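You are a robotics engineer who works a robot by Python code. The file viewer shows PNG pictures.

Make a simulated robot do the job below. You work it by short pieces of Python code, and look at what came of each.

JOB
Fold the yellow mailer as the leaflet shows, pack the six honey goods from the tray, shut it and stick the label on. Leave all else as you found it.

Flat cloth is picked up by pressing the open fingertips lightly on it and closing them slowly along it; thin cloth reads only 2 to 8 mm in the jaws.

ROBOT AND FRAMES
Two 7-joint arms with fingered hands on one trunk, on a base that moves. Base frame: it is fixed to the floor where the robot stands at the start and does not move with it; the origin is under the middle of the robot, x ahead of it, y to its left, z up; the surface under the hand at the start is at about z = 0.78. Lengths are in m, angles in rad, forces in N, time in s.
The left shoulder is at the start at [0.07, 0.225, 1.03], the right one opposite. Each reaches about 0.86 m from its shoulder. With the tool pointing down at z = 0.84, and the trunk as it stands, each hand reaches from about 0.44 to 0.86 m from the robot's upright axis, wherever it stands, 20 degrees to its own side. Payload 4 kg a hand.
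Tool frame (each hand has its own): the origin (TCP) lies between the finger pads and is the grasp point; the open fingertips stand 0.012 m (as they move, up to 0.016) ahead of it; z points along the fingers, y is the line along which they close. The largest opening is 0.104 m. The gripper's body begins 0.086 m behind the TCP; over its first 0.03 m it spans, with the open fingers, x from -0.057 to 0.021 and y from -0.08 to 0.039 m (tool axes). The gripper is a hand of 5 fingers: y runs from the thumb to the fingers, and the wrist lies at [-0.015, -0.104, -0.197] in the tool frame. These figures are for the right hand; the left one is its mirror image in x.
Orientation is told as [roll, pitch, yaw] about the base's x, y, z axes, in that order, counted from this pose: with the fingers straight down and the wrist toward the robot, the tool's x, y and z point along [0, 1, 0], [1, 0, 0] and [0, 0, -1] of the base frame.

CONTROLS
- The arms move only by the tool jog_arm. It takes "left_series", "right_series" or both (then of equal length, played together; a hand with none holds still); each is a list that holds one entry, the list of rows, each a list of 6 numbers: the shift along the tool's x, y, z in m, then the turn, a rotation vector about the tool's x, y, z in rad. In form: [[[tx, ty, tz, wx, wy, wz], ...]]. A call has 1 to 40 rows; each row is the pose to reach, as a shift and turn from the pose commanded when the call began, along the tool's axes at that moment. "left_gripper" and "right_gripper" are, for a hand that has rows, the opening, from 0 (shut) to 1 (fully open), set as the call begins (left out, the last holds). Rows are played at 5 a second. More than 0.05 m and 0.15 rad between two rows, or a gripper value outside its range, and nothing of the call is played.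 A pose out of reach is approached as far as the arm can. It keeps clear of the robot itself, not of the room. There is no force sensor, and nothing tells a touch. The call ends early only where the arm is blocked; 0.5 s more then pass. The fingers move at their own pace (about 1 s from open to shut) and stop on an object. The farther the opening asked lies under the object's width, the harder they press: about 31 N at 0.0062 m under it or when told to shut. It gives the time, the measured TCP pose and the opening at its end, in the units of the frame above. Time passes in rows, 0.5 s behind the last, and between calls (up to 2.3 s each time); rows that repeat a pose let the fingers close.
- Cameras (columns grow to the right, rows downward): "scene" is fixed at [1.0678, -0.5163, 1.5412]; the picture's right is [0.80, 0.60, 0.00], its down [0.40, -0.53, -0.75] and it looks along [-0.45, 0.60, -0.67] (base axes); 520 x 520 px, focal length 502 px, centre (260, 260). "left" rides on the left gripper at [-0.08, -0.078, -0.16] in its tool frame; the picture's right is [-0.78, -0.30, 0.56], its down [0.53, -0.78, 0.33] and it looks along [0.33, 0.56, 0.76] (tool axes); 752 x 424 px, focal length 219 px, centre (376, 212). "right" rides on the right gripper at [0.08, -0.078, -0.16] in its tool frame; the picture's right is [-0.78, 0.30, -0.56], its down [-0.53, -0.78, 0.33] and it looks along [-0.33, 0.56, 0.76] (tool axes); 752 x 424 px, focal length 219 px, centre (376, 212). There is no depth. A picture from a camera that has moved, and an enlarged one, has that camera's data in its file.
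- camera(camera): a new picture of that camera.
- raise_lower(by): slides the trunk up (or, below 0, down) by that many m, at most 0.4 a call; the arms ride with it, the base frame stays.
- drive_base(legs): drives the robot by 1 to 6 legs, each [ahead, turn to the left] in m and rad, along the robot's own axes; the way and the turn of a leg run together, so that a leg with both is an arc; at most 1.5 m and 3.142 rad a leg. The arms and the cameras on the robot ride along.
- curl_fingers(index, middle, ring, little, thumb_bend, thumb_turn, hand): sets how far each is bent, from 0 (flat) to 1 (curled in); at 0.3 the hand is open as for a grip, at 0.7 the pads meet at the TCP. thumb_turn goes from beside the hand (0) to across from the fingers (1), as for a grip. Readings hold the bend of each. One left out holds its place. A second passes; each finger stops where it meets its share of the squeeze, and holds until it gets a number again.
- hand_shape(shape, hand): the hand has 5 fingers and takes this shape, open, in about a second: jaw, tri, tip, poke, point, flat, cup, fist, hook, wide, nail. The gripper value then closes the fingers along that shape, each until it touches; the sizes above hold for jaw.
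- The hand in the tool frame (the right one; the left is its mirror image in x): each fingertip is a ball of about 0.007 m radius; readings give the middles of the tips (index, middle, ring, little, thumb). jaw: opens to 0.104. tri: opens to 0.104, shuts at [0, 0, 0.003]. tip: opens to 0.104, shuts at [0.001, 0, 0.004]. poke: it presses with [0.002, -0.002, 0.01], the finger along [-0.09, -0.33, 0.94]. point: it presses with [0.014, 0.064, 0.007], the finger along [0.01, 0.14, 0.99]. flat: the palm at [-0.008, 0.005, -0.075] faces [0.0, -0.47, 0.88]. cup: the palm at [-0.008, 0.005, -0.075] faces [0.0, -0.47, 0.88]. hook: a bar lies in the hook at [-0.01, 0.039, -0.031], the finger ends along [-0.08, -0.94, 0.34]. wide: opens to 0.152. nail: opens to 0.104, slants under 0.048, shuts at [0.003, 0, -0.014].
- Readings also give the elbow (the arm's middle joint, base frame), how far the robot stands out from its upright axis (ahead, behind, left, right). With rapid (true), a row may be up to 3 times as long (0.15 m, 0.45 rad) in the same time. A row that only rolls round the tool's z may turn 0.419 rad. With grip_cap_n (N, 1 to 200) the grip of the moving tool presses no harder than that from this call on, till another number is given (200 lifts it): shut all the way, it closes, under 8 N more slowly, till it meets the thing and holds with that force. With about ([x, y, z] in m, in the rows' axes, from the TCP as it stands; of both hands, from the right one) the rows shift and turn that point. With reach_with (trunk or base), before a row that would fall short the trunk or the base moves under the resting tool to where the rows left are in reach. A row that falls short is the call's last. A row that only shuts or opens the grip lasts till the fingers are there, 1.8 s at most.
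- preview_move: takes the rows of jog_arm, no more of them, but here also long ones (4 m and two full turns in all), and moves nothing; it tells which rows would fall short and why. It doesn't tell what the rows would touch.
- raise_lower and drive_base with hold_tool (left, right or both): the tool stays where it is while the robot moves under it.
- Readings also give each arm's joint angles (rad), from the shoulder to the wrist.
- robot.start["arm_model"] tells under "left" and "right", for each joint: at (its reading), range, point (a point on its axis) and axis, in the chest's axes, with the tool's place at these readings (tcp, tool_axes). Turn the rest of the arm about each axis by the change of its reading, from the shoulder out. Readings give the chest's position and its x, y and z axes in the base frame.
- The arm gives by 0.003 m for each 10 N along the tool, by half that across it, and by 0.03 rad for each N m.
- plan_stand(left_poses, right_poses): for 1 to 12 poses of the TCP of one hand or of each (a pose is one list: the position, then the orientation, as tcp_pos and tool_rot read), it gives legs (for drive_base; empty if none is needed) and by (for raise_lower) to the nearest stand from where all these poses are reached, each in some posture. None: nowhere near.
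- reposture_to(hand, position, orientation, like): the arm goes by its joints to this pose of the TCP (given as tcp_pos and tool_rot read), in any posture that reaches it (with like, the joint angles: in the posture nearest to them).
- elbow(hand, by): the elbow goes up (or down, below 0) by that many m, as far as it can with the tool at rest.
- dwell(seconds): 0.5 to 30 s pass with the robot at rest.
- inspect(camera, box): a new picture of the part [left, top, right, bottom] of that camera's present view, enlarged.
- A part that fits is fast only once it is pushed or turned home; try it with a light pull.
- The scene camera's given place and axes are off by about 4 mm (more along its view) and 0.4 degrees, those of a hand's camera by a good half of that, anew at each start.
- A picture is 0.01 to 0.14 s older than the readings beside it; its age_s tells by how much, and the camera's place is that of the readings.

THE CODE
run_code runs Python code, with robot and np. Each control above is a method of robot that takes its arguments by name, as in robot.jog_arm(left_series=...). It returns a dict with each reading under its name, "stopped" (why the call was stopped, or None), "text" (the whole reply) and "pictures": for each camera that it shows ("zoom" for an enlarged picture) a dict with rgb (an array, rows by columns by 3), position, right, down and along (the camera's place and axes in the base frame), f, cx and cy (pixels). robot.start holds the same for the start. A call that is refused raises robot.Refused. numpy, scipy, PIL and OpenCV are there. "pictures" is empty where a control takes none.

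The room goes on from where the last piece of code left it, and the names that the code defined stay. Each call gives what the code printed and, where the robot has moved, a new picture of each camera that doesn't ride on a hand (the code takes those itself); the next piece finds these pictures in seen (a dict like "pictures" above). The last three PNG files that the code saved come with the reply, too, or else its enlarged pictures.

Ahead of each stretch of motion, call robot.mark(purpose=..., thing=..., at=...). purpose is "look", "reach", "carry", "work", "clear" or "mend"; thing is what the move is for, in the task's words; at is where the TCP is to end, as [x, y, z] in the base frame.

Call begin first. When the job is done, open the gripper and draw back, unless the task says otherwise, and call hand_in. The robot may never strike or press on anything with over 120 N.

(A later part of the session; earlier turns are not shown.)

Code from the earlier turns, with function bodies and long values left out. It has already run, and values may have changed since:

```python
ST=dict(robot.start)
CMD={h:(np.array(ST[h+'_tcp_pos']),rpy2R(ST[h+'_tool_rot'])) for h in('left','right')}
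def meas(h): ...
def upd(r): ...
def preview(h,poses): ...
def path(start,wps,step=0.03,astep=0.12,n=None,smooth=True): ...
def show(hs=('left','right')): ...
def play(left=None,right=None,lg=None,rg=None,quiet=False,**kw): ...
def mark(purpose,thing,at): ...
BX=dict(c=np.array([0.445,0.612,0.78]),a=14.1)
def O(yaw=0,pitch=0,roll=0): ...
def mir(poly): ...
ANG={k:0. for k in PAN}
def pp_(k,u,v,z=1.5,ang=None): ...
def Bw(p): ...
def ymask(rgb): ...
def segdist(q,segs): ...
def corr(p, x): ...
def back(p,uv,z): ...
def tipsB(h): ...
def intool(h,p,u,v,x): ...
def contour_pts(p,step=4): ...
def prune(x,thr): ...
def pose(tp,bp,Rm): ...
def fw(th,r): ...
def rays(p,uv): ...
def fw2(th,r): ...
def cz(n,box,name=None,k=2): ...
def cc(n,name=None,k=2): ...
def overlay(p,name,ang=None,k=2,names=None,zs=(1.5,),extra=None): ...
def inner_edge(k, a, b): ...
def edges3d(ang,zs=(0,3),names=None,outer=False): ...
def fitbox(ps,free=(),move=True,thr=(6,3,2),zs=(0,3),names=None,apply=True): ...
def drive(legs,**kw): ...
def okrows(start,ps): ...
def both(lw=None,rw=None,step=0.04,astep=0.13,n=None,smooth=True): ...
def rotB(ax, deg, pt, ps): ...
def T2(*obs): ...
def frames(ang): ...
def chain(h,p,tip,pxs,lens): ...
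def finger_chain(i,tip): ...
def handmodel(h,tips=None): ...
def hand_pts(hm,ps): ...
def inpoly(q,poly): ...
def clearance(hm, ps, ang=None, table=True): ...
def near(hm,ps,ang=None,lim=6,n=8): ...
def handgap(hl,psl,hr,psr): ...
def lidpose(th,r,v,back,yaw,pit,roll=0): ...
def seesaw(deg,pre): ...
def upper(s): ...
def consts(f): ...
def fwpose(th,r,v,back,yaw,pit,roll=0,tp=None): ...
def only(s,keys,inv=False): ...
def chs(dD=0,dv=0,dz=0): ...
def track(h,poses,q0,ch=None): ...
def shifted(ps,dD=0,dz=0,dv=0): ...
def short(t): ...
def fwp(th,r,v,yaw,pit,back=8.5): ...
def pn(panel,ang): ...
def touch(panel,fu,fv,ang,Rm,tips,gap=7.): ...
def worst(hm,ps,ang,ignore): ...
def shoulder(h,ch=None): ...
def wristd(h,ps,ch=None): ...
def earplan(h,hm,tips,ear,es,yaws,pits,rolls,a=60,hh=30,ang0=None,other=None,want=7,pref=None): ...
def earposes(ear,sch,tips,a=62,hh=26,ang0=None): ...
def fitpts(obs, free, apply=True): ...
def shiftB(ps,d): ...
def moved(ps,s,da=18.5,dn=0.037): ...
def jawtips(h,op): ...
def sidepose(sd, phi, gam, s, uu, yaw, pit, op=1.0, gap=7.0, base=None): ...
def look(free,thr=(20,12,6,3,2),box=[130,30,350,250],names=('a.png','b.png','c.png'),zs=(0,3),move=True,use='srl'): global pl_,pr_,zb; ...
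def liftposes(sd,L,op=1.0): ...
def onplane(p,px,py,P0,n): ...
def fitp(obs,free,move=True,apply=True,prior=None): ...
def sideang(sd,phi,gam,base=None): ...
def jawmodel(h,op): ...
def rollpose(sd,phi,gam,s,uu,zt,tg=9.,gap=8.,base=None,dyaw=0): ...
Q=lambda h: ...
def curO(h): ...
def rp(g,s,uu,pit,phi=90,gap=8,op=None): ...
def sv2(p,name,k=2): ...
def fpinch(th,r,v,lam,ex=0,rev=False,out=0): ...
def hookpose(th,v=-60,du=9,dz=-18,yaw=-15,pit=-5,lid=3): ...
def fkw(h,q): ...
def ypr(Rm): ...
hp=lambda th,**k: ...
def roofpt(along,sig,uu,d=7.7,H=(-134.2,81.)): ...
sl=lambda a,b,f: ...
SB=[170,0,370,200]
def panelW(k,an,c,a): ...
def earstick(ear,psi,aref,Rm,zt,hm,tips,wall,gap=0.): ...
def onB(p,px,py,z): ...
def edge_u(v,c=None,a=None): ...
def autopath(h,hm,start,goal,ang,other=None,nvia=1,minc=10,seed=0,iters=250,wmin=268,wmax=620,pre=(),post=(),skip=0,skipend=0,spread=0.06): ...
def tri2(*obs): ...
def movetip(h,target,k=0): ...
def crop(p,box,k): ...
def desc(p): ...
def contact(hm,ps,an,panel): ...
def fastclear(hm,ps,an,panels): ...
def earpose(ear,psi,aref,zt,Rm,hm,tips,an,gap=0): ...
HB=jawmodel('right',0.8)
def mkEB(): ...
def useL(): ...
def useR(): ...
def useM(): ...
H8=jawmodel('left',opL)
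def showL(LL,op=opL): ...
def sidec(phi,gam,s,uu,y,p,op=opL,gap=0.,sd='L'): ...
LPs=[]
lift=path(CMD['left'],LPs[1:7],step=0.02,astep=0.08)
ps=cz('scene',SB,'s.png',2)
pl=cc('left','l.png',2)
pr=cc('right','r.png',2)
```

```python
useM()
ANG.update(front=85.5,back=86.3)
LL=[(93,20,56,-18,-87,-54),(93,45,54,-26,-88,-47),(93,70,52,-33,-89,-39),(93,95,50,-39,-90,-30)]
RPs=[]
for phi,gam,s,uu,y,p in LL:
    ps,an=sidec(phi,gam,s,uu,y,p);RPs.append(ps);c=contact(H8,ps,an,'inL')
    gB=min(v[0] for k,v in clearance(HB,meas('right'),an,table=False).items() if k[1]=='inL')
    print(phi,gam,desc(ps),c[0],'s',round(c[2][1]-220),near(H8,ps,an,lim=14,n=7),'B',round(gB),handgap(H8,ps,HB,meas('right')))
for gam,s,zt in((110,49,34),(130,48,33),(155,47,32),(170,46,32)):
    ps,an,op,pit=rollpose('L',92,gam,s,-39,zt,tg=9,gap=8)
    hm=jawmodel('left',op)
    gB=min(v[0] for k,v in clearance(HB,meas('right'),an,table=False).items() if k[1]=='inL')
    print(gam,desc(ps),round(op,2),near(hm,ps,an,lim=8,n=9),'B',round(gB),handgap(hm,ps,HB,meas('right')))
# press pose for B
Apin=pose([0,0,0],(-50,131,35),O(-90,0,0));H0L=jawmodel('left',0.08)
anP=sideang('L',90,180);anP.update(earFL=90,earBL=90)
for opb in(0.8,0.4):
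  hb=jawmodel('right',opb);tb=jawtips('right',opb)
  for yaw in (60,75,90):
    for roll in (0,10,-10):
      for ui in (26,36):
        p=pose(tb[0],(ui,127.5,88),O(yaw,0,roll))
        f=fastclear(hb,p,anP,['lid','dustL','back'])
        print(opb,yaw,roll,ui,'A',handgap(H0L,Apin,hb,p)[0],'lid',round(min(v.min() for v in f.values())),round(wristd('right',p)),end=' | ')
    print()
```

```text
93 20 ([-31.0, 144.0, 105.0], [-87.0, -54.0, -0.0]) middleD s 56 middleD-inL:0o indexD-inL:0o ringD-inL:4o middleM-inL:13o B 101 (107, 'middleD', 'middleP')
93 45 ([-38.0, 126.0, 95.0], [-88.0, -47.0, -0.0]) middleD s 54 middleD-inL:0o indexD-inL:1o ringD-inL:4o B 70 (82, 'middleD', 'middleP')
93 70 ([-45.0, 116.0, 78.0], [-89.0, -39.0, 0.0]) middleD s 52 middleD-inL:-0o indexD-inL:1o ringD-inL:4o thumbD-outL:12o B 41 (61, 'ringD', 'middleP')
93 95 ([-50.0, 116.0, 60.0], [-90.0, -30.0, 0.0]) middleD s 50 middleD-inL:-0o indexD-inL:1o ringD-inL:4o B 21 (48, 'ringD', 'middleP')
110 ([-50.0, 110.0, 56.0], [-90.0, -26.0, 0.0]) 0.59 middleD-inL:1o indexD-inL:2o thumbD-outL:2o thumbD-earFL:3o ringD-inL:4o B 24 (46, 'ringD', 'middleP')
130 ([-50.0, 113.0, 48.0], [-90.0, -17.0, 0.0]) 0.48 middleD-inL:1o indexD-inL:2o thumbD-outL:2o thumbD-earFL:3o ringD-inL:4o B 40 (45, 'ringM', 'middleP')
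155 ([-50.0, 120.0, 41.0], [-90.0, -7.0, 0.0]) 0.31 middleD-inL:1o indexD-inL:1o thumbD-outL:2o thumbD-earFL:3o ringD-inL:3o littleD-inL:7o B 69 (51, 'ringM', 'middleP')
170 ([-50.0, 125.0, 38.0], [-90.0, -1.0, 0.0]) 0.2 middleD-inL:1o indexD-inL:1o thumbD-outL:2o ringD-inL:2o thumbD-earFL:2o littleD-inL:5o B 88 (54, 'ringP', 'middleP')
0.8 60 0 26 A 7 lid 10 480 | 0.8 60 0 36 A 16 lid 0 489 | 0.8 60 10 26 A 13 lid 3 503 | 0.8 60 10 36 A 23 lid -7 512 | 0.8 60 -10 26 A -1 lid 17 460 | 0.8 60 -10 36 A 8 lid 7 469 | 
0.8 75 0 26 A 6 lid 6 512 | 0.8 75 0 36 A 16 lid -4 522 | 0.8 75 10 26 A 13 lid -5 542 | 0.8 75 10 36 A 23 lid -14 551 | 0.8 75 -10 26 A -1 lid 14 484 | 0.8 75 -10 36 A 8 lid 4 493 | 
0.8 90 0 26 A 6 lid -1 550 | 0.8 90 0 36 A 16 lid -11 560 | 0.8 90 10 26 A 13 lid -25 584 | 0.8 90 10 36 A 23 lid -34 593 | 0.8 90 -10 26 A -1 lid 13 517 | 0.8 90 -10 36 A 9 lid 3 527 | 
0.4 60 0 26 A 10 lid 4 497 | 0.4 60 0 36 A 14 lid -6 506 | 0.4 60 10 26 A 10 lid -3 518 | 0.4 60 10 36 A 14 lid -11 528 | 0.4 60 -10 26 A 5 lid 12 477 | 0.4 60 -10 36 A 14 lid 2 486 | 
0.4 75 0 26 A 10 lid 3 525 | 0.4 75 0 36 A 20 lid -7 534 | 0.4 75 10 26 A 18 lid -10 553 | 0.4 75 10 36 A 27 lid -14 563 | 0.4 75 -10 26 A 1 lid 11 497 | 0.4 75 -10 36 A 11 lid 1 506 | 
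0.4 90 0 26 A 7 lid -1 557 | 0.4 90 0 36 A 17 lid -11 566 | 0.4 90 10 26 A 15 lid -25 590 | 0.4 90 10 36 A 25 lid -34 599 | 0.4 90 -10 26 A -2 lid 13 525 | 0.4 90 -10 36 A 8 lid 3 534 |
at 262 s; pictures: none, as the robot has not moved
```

```python
LL=[(93,20,56,-19,-87,-54),(93,45,54,-28,-88,-47),(93,70,52,-37,-89,-39),(93,88,50,-43,-90,-33)]
RPs=[sidec(*l)[0] for l in LL]
Lp=path(CMD['left'],RPs,step=0.012,astep=0.06)
t=short(preview('left',Lp));print(len(Lp),t)
if t.startswith('every'):
    mark('work','yellow mailer: roll the left inner wall over',Lp[-1][0])
    r=play(left=Lp);show(('right',));print(tipsB('left').round(1))
```

```text
9 every row is in reach
left tcp [0.1162 0.7086 0.8431] rpy [ -0.5 -33.2 -63.9] err mm [-0.6  0.7 -1.8] deg [-0.3  0.3  0.4] gap 0.0826 q [ 0.1   0.86 -0.24  1.93  1.93 -1.06 -1.15]
right tcp [0.2204 0.586  0.7925] rpy [ -0.3  -0.2 115.2] err mm [-2.   0.8  6.8] deg [ 0.4 -0.2 -0.1] gap 0.0815 q [ 0.82  0.28 -0.88  1.49 -1.85  1.42  2.26]
[[-59.7  73.4  86.6]
 [-42.8  72.9  86.2]
 [-26.6  74.7  89.1]
 [-11.4  85.3  99.9]
 [-55.3 156.8  33.1]]
at 265 s; pictures: scene
```

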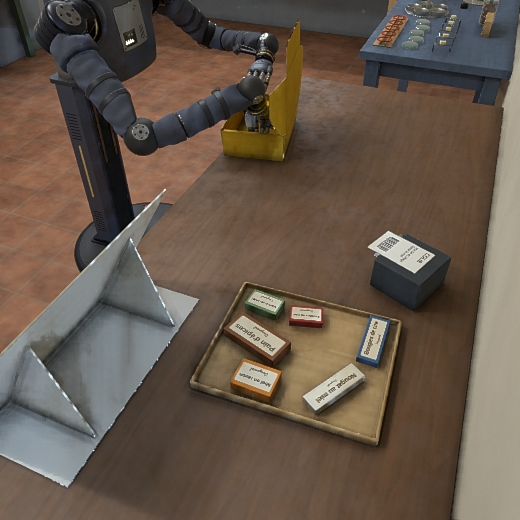

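```python
ps=cz('scene',SB,'s.png',2); pl=cc('left','l.png',2); pr=cc('right','r.png',2)
ANG.update(sideang('L',93,88));ANG.update(earFL=92,earBL=92)
useR();overlay(pr,'r.png');overlay(ps,'s.png');useM();overlay(pl,'l.png')
```

```text
at 265 s; pictures: r.png, s.png, l.png
```

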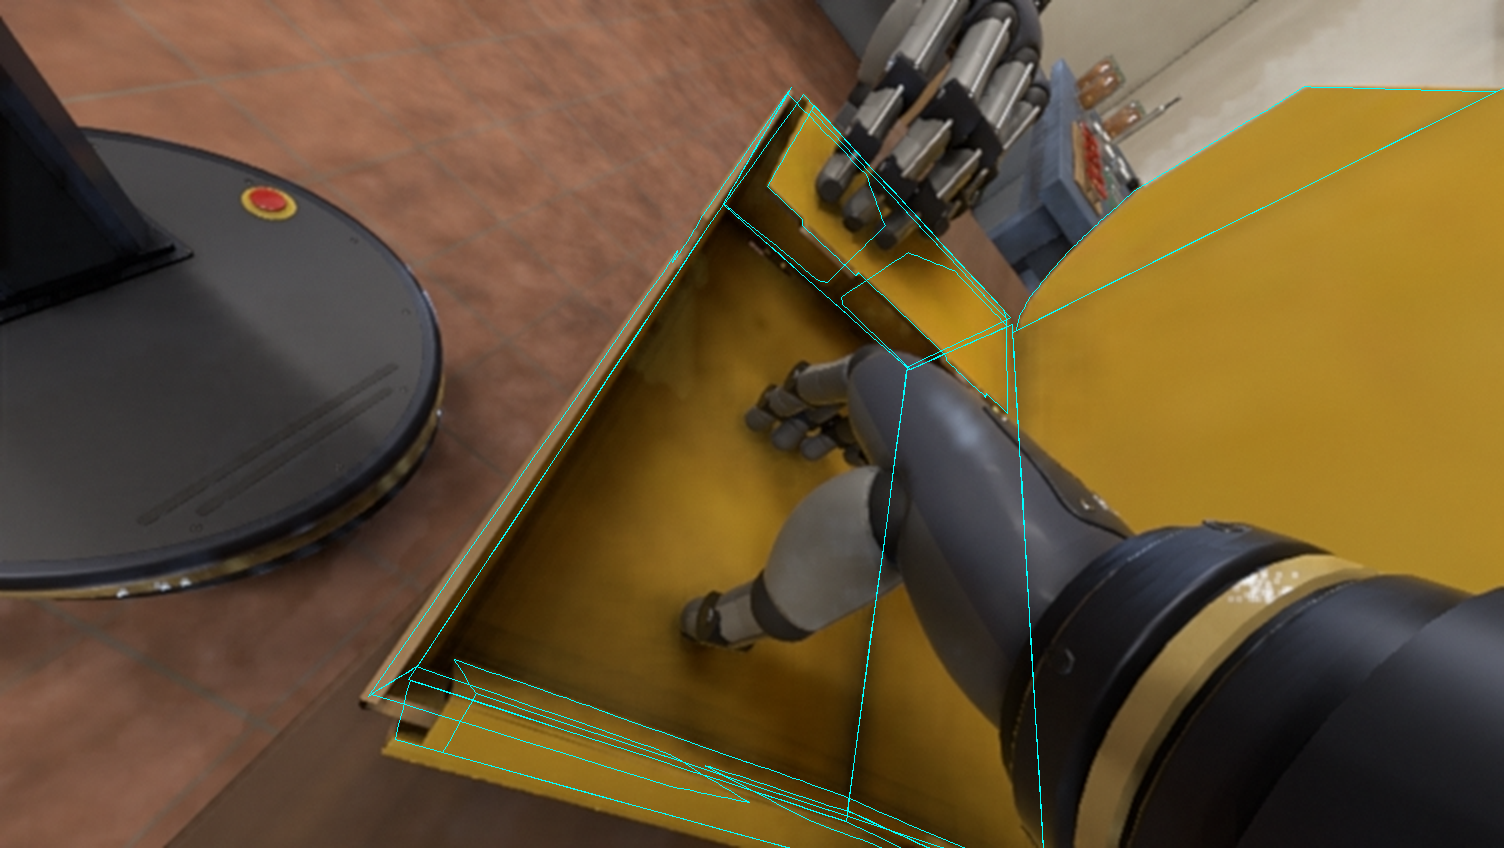

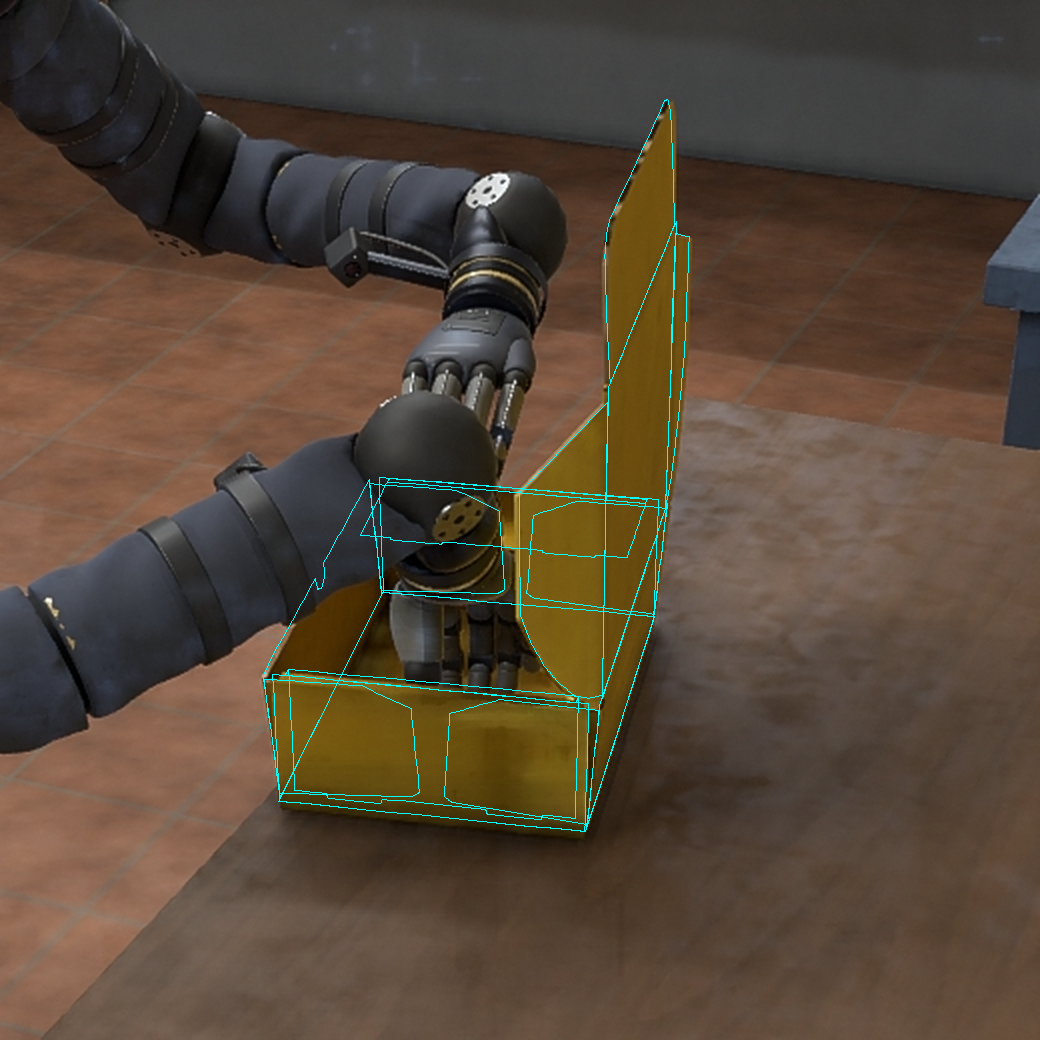

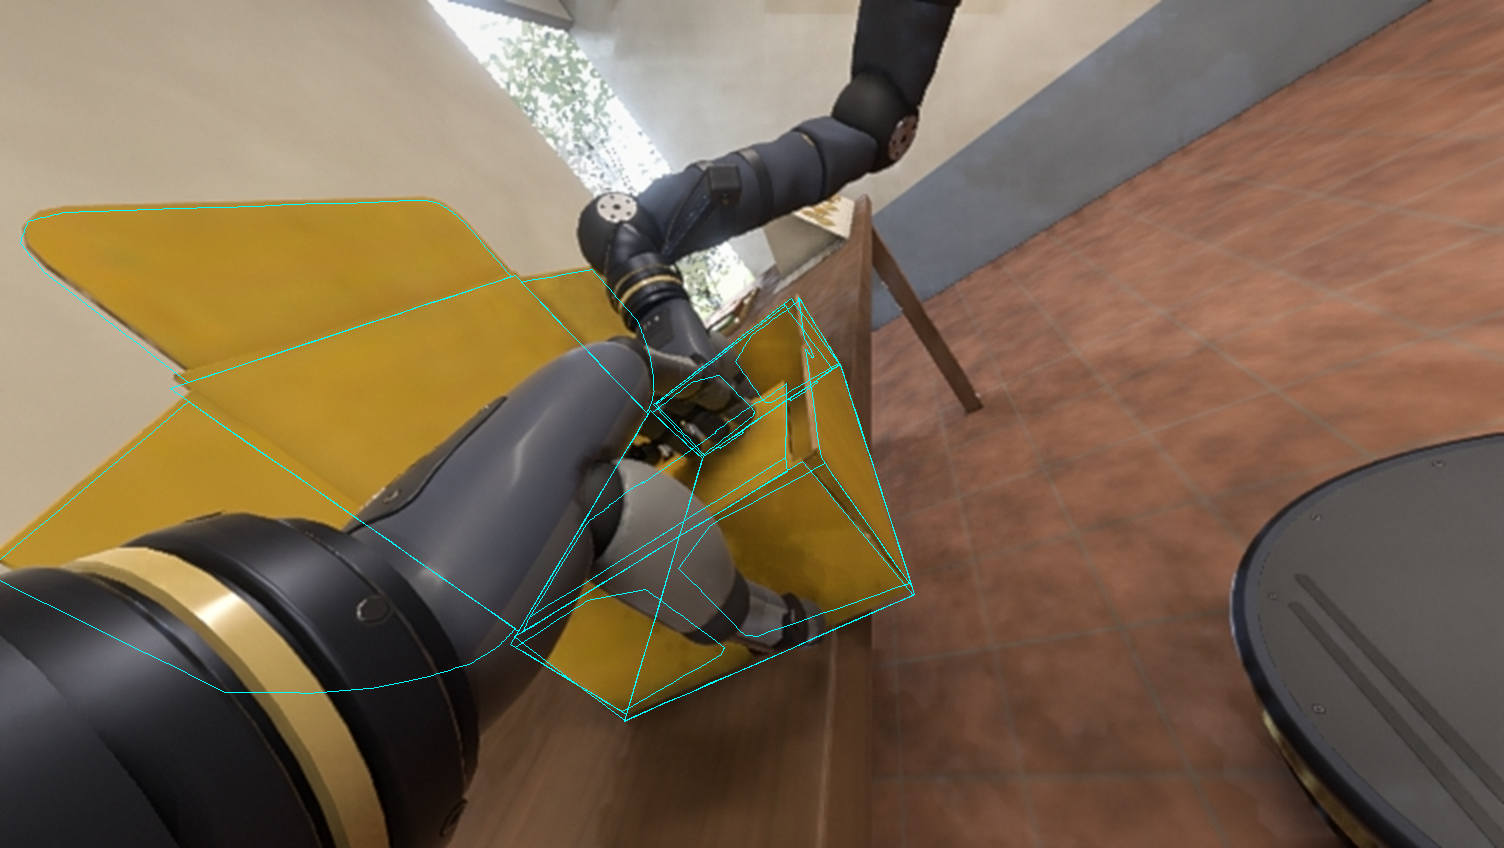

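```python
ps1,an1,op1,_=rollpose('L',92,128,48,-44,33,tg=9,gap=8)
ps2,an2,op2,_=rollpose('L',91,157,47,-44,33,tg=8.5,gap=8)
print(desc(ps1),op1,desc(ps2),op2)
L1=path(CMD['left'],[ps1],n=4)
mark('work','yellow mailer: roll the left inner wall down',ps2[0])
r=play(left=L1,lg=float(op1));print(tipsB('left').round(1))
if not r['stopped']:
    r=play(left=path(CMD['left'],[ps2],n=3),lg=float(op2));print(tipsB('left').round(1))
```

```text
([-55.0, 113.0, 49.0], [-90.0, -18.0, 0.0]) 0.49108194336278466 ([-55.0, 121.0, 41.0], [-90.0, -6.0, 0.0]) 0.29131684604287106
left tcp [0.116  0.7055 0.8285] rpy [ -0.5 -18.2 -64.1] err mm [-0.8 -0.  -0.7] deg [-0.3  0.3  0.3] gap 0.0584 q [ 0.27  0.92 -0.42  2.    1.67 -1.08 -0.88]
[[-61.7  74.3  57. ]
 [-44.3  73.1  56.7]
 [-26.8  73.6  59.5]
 [-13.8  81.5  70.6]
 [-56.9 141.1  36.1]]
left tcp [0.113  0.7128 0.8194] rpy [ -0.3  -5.7 -64. ] err mm [-0.4 -0.  -1.7] deg [-0.2  0.2  0.6] gap 0.0437 q [ 0.41  0.91 -0.54  2.04  1.48 -1.21 -0.68]
[[-61.2  88.5  38.8]
 [-44.6  88.2  39.1]
 [-26.3  80.1  41.6]
 [-12.2  92.3  53.6]
 [-56.4 143.   34.1]]
at 267 s; pictures: scene
```

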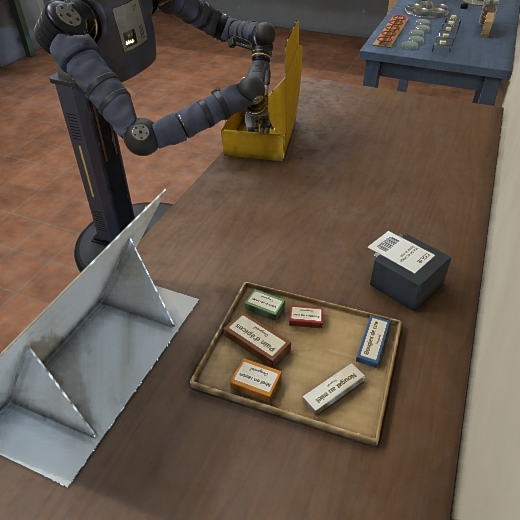

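```python
ps=cz('scene',SB,'s.png',2); pl=cc('left','l.png',2); pr=cc('right','r.png',2)
ANG.update(sideang('L',91,157));ANG.update(earFL=91,earBL=91)
useR();overlay(pr,'r.png');useM();overlay(pl,'l.png');pz=cz('right',[340,30,530,200],'z1.png',2)
```

```text
at 268 s; pictures: r.png, l.png, z1.png
```

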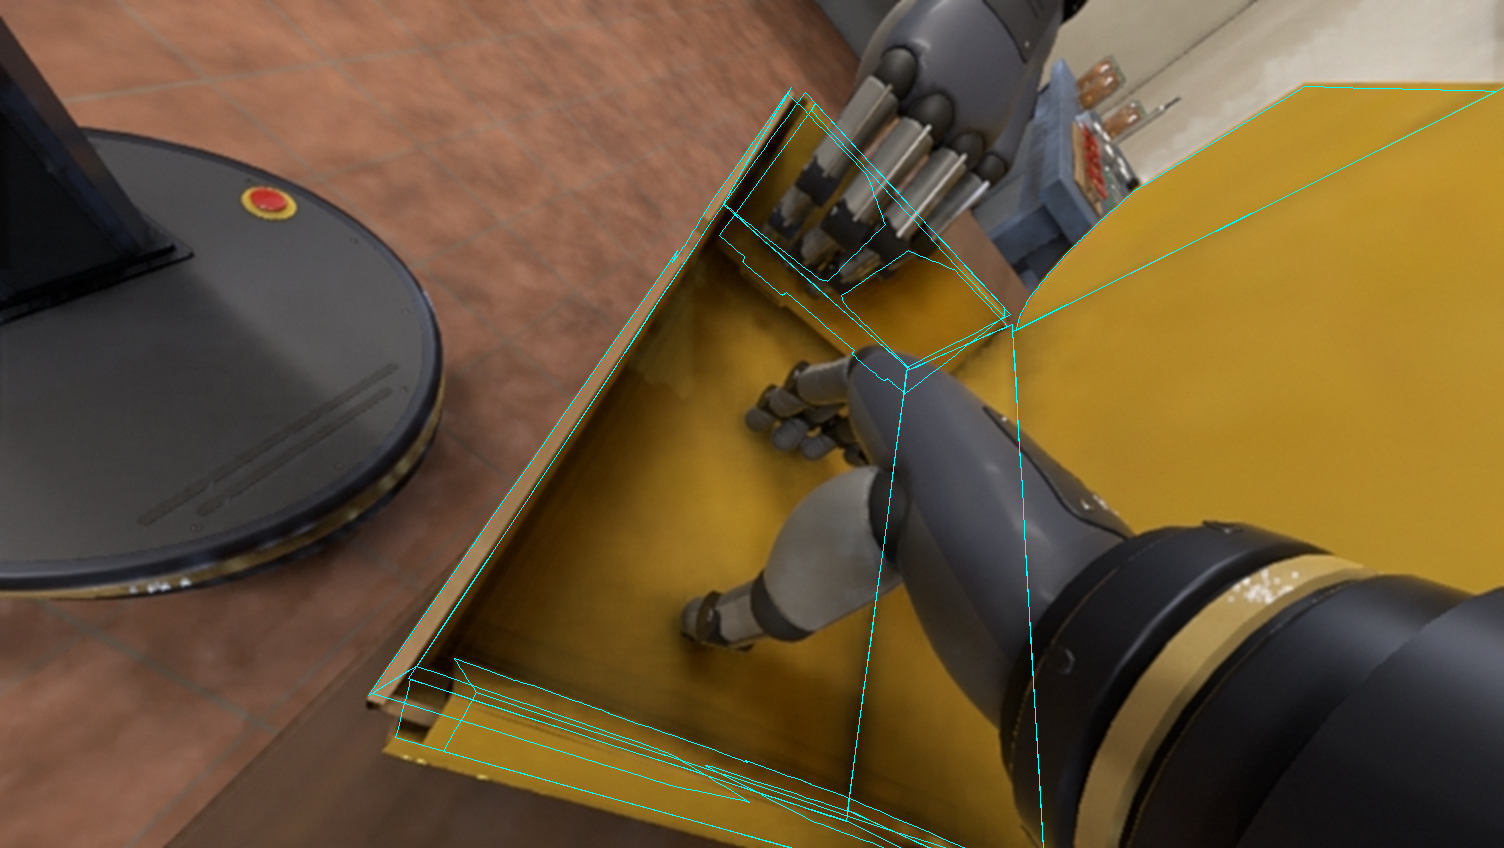

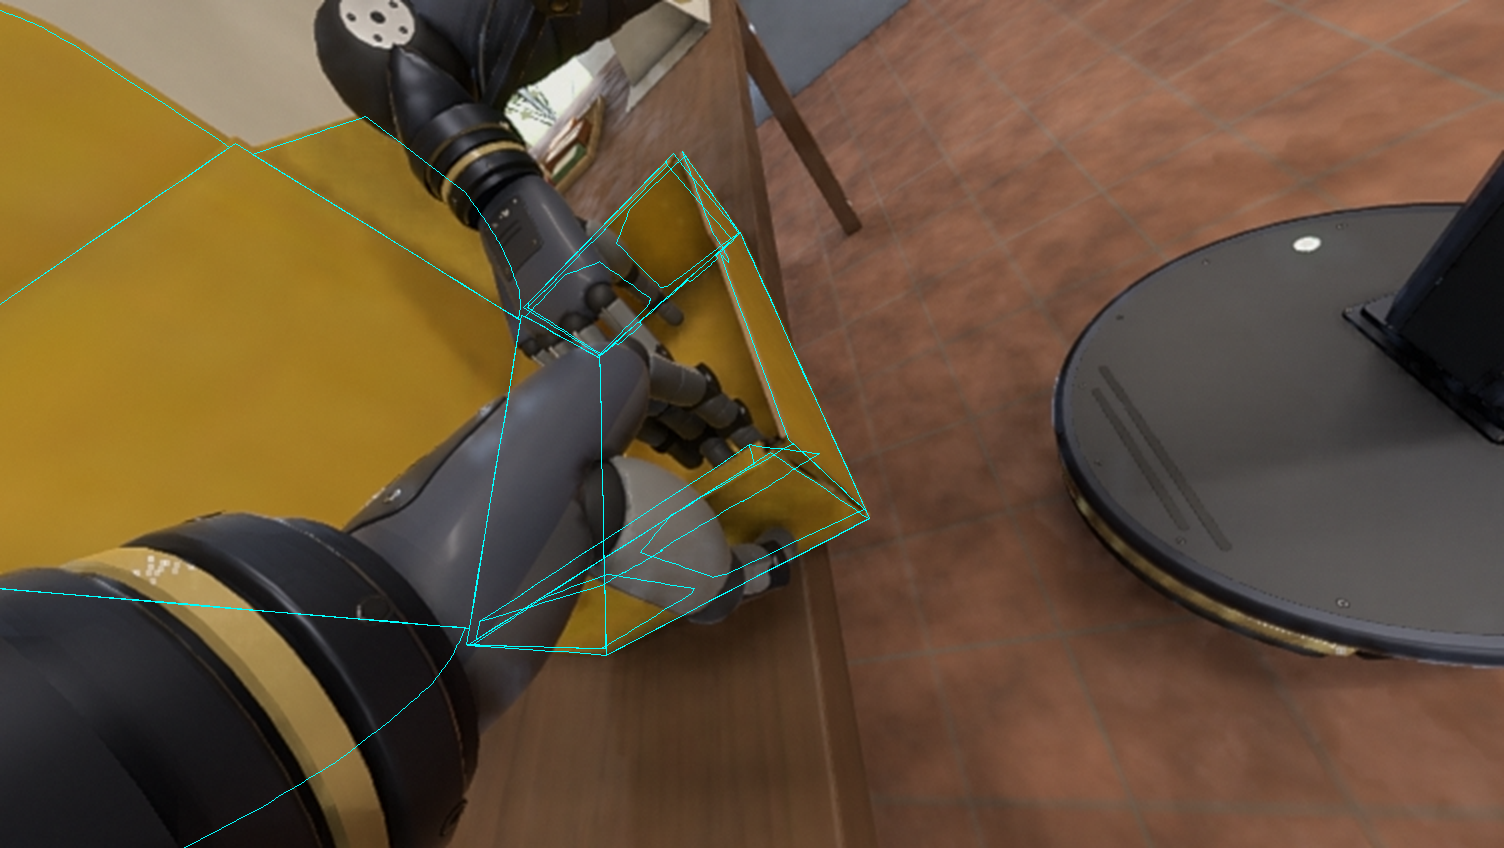

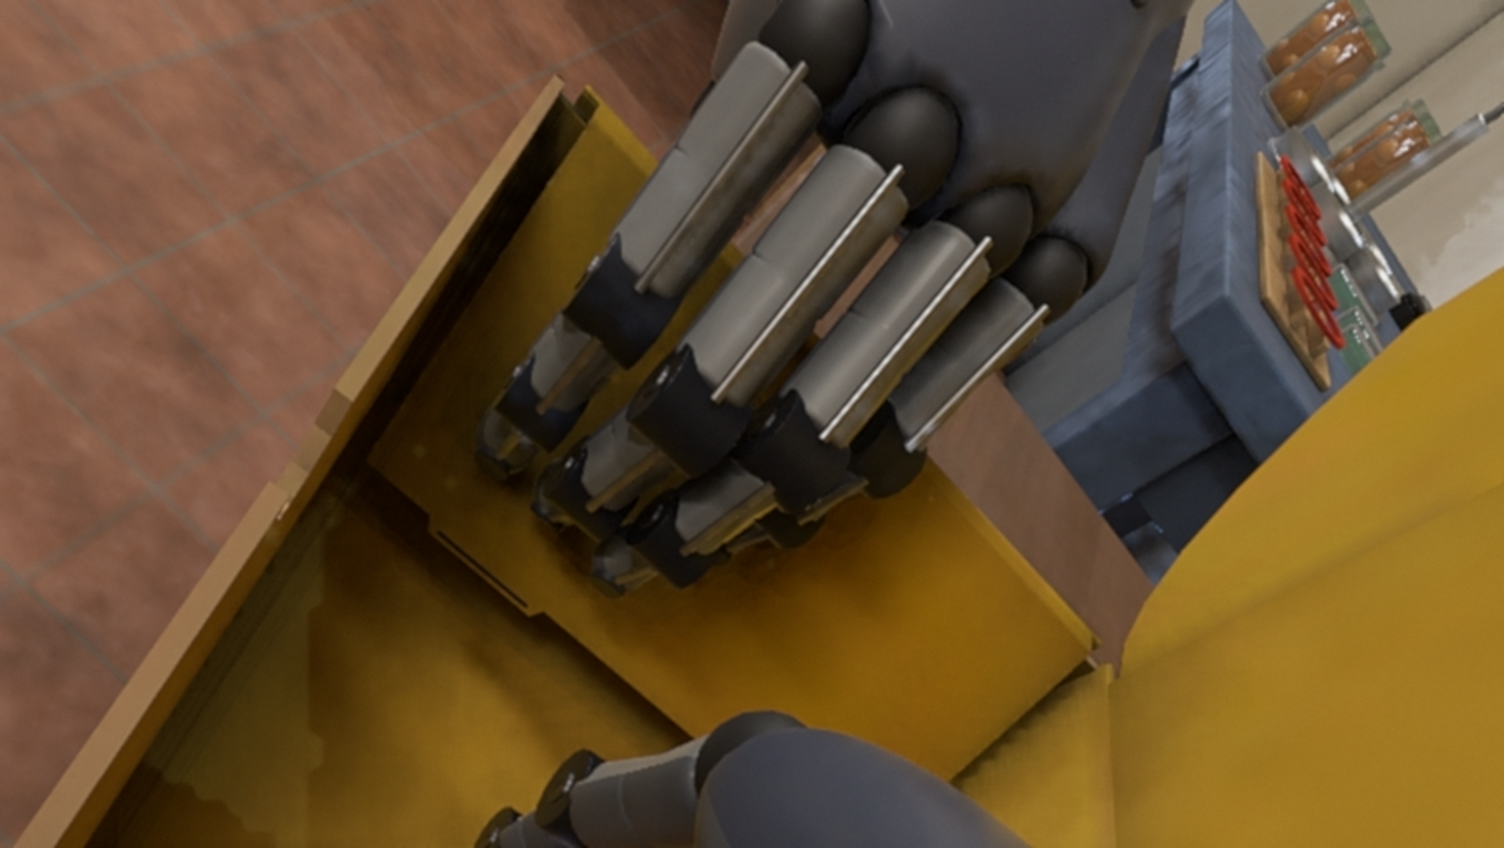

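```python
ps3=pose([0,0,0],(-55,130.5,39),O(-90,-3,0))
mark('work','yellow mailer: press the left inner wall against the ears',ps3[0])
r=play(left=[sl(CMD['left'],ps3,0.7),ps3,ps3,ps3],lg=0);print(tipsB('left').round(1),ST['left_bend'])
```

```text
left tcp [0.1097 0.7198 0.8171] rpy [ -0.5  -3.1 -64.2] err mm [ 0.4 -1.6 -2.1] deg [-0.3  0.4  0.3] gap 0.0314 q [ 0.43  0.92 -0.56  2.04  1.46 -1.24 -0.67]
[[-61.5 105.1  35.1]
 [-44.5 102.8  33.3]
 [-27.4  87.9  39. ]
 [-13.5 105.9  49.7]
 [-56.5 140.9  34.6]] [0.57, 0.56, 0.44, 0.59, 0.63, 1.0]
at 269 s; pictures: scene
```

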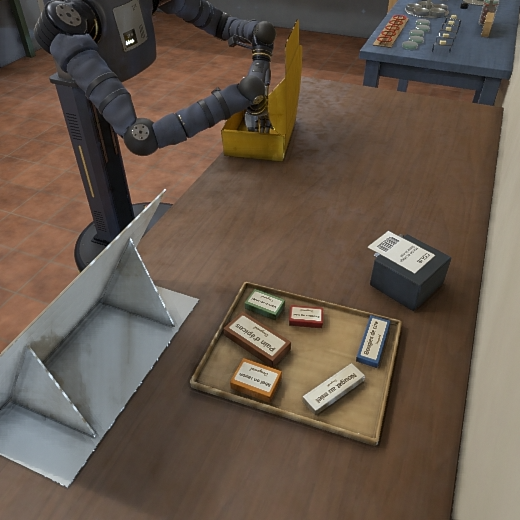

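```python
pz=cz('right',[340,30,530,200],'z1.png',2); pl=cc('left','l.png',2)
```

```text
at 269 s; pictures: z1.png, l.png
```

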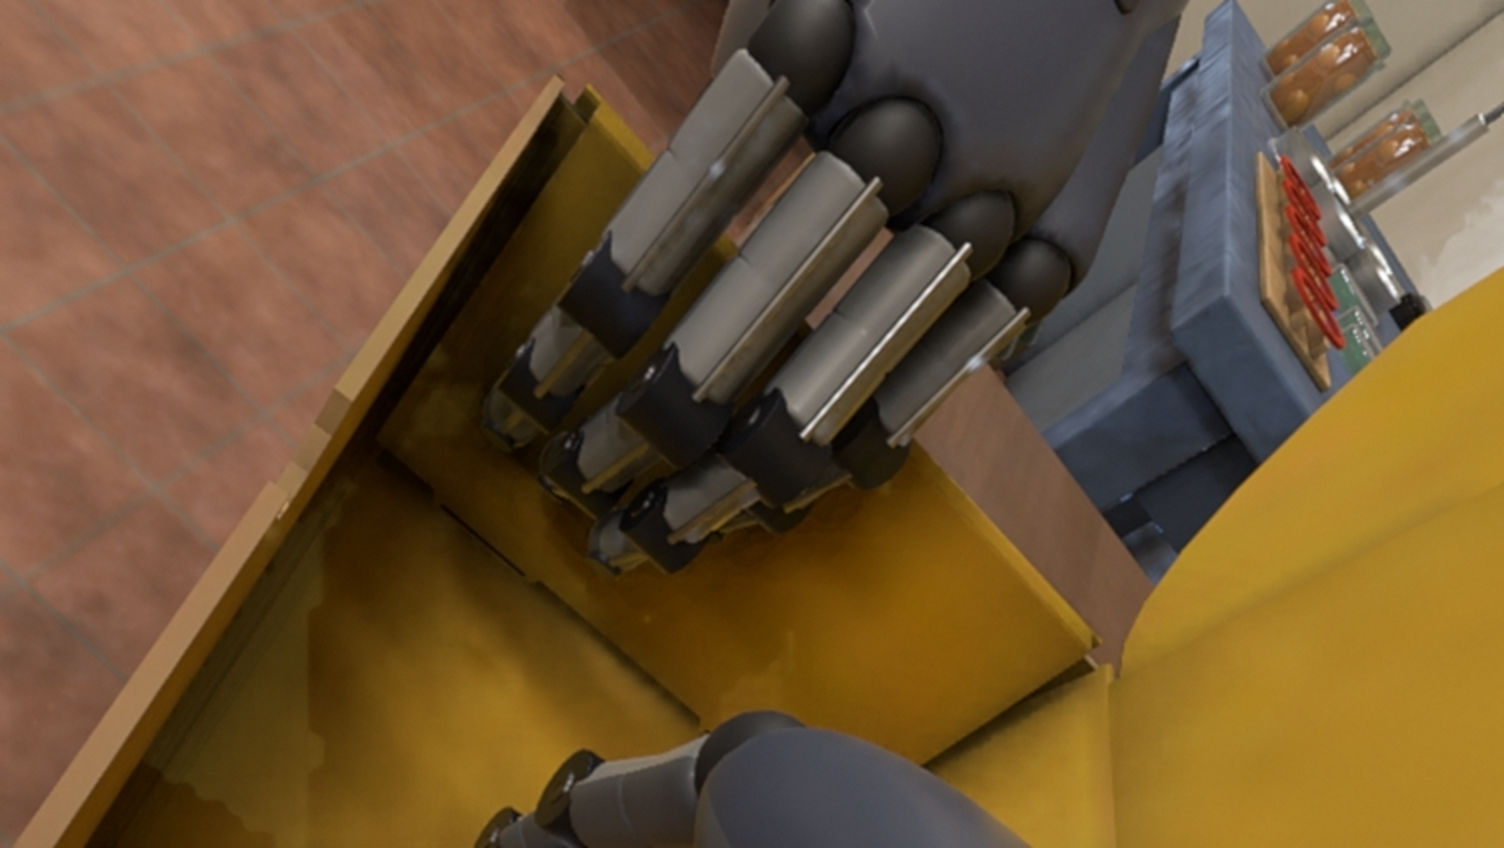

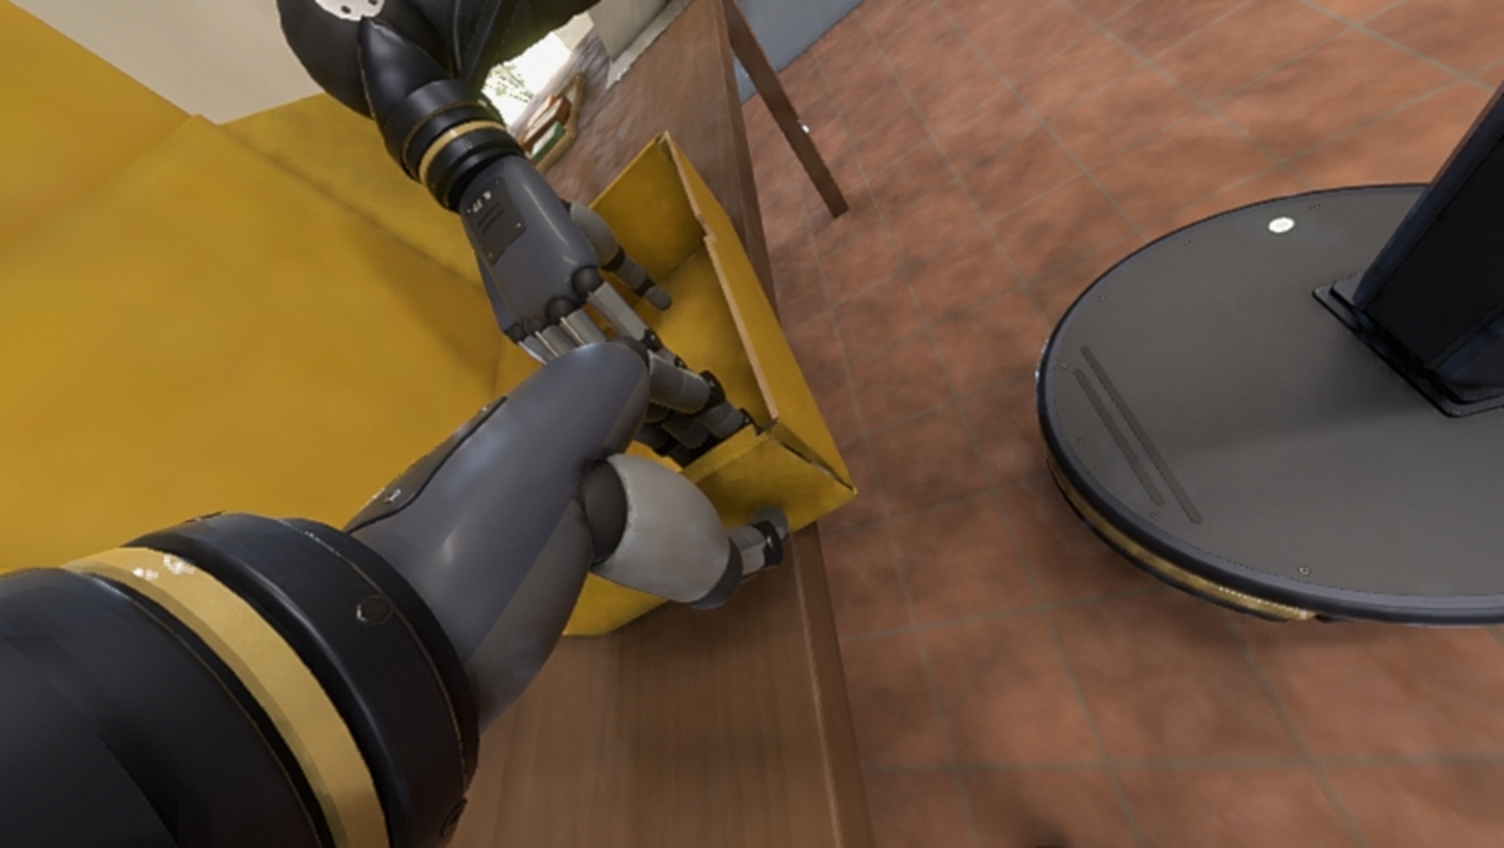

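```python
ps4=shiftB(rotB((1,0,0),-6,(-56,141,35),CMD['left']),(0,0,2));print(desc(ps4))
r=play(left=[sl(CMD['left'],ps4,0.5),ps4,ps4,ps4],lg=0);print(tipsB('left').round(1),ST['left_bend'])
```

```text
([-55.0, 131.0, 42.0], [-90.0, -9.0, 0.0])
left tcp [0.1093 0.7217 0.819 ] rpy [ -0.3  -8.9 -64.2] err mm [ 0.2 -0.1 -3.3] deg [-0.   0.4  0.4] gap 0.0224 q [ 0.35  0.95 -0.49  2.03  1.56 -1.16 -0.77]
[[-60.1 110.3  37.7]
 [-43.4 109.5  37.9]
 [-28.  102.7  43.4]
 [-12.2 113.6  54.1]
 [-55.8 139.8  36.9]] [0.6, 0.59, 0.54, 0.62, 0.63, 1.0]
at 271 s; pictures: scene
```

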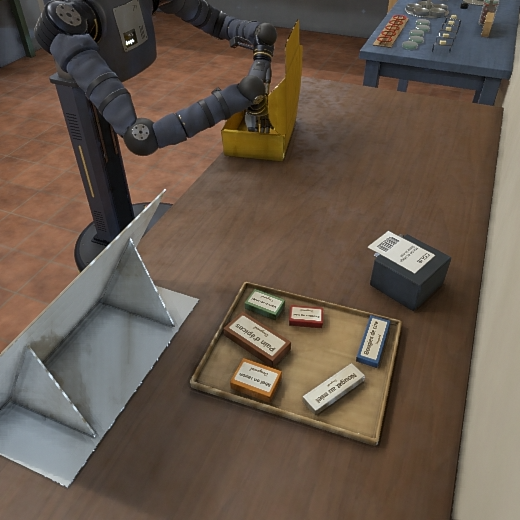

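```python
pz=cz('right',[340,30,530,200],'z1.png',2); pl=cc('left','l.png',2)
```

```text
at 271 s; pictures: z1.png, l.png
```

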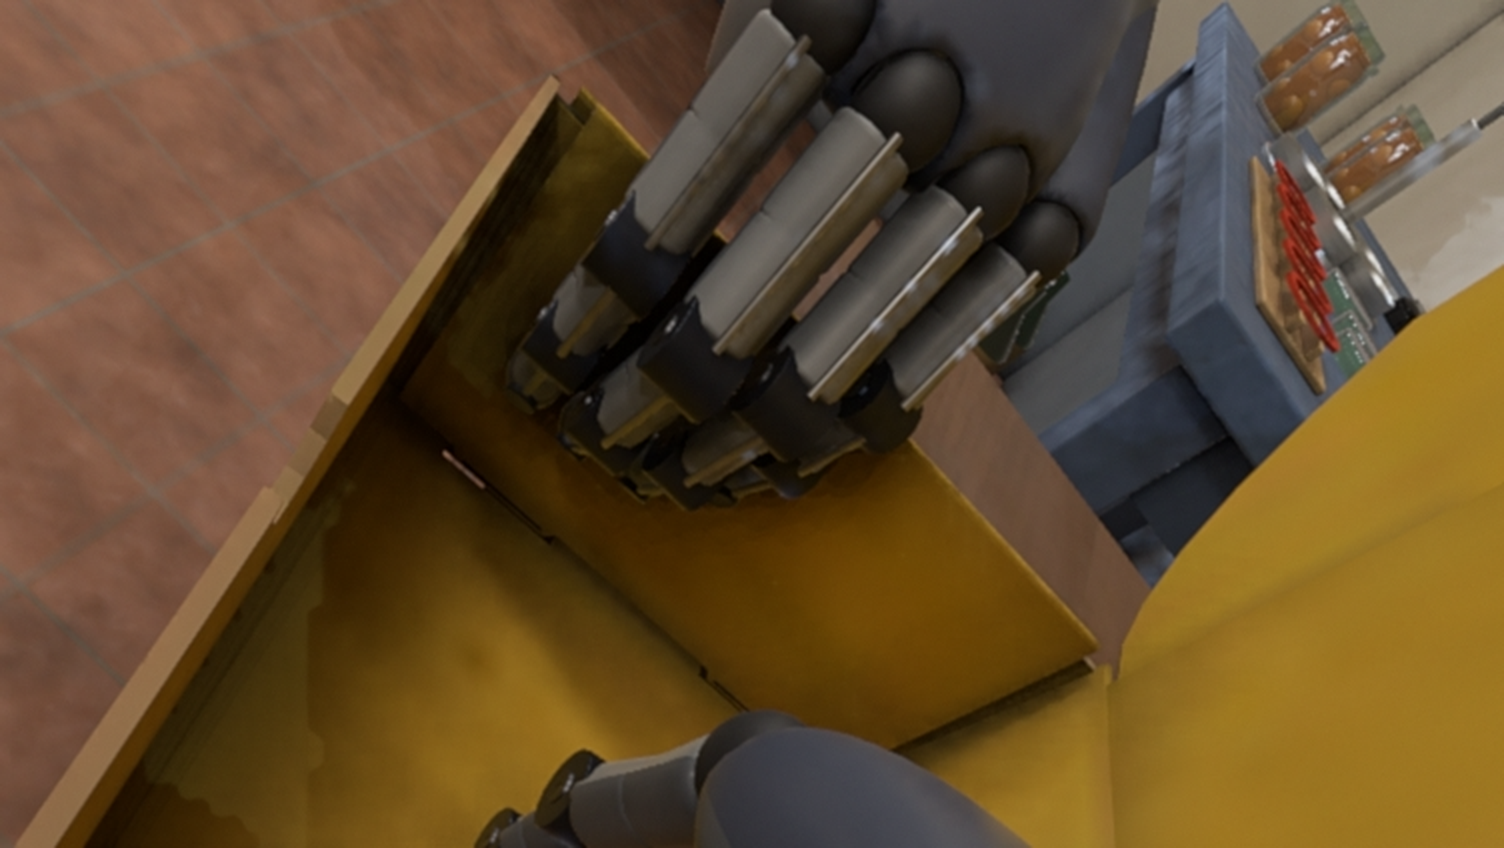

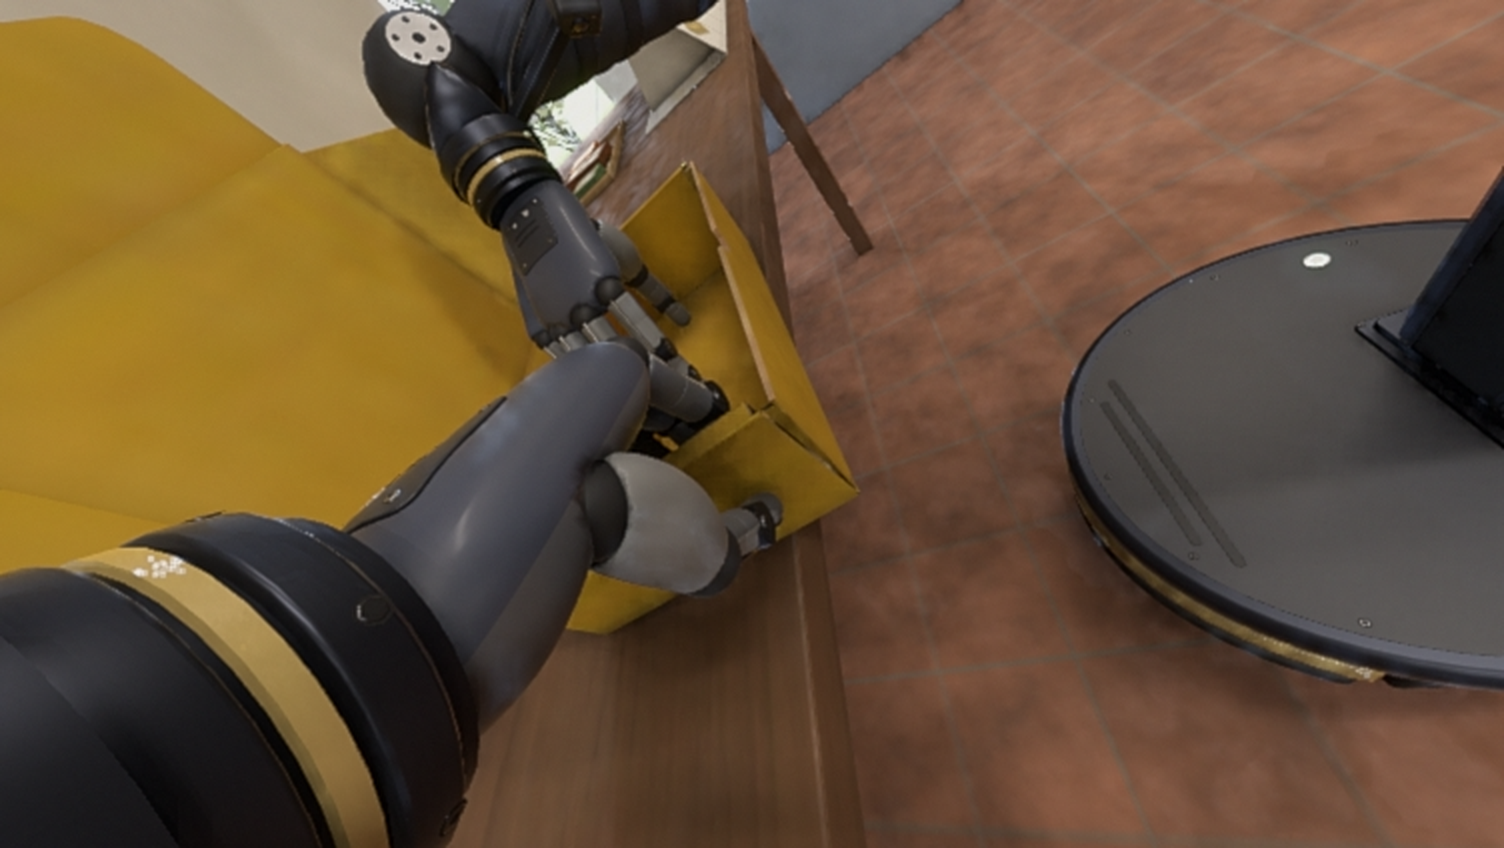

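```python
pz=cz('right',[362,108,440,182],'z1.png',2); pz2=cz('left',[330,185,420,265],'z2.png',2); print(pz.keys())
r=robot.camera(camera='right'); print([k for k in r.keys()]); upd(r) if 'left_finger_gap' in r else None; print(ST['left_finger_gap'],tipsB('left').round(1))
```

```text
dict_keys(['position', 'right', 'down', 'along', 'f', 'cx', 'cy', 'age_s', 'rgb'])
['stopped', 'text', 'taken', 'pictures']
0.0224 [[-60.1 110.3  37.7]
 [-43.4 109.5  37.9]
 [-28.  102.7  43.4]
 [-12.2 113.6  54.1]
 [-55.8 139.8  36.9]]
at 271 s; pictures: z1.png, z2.png
```

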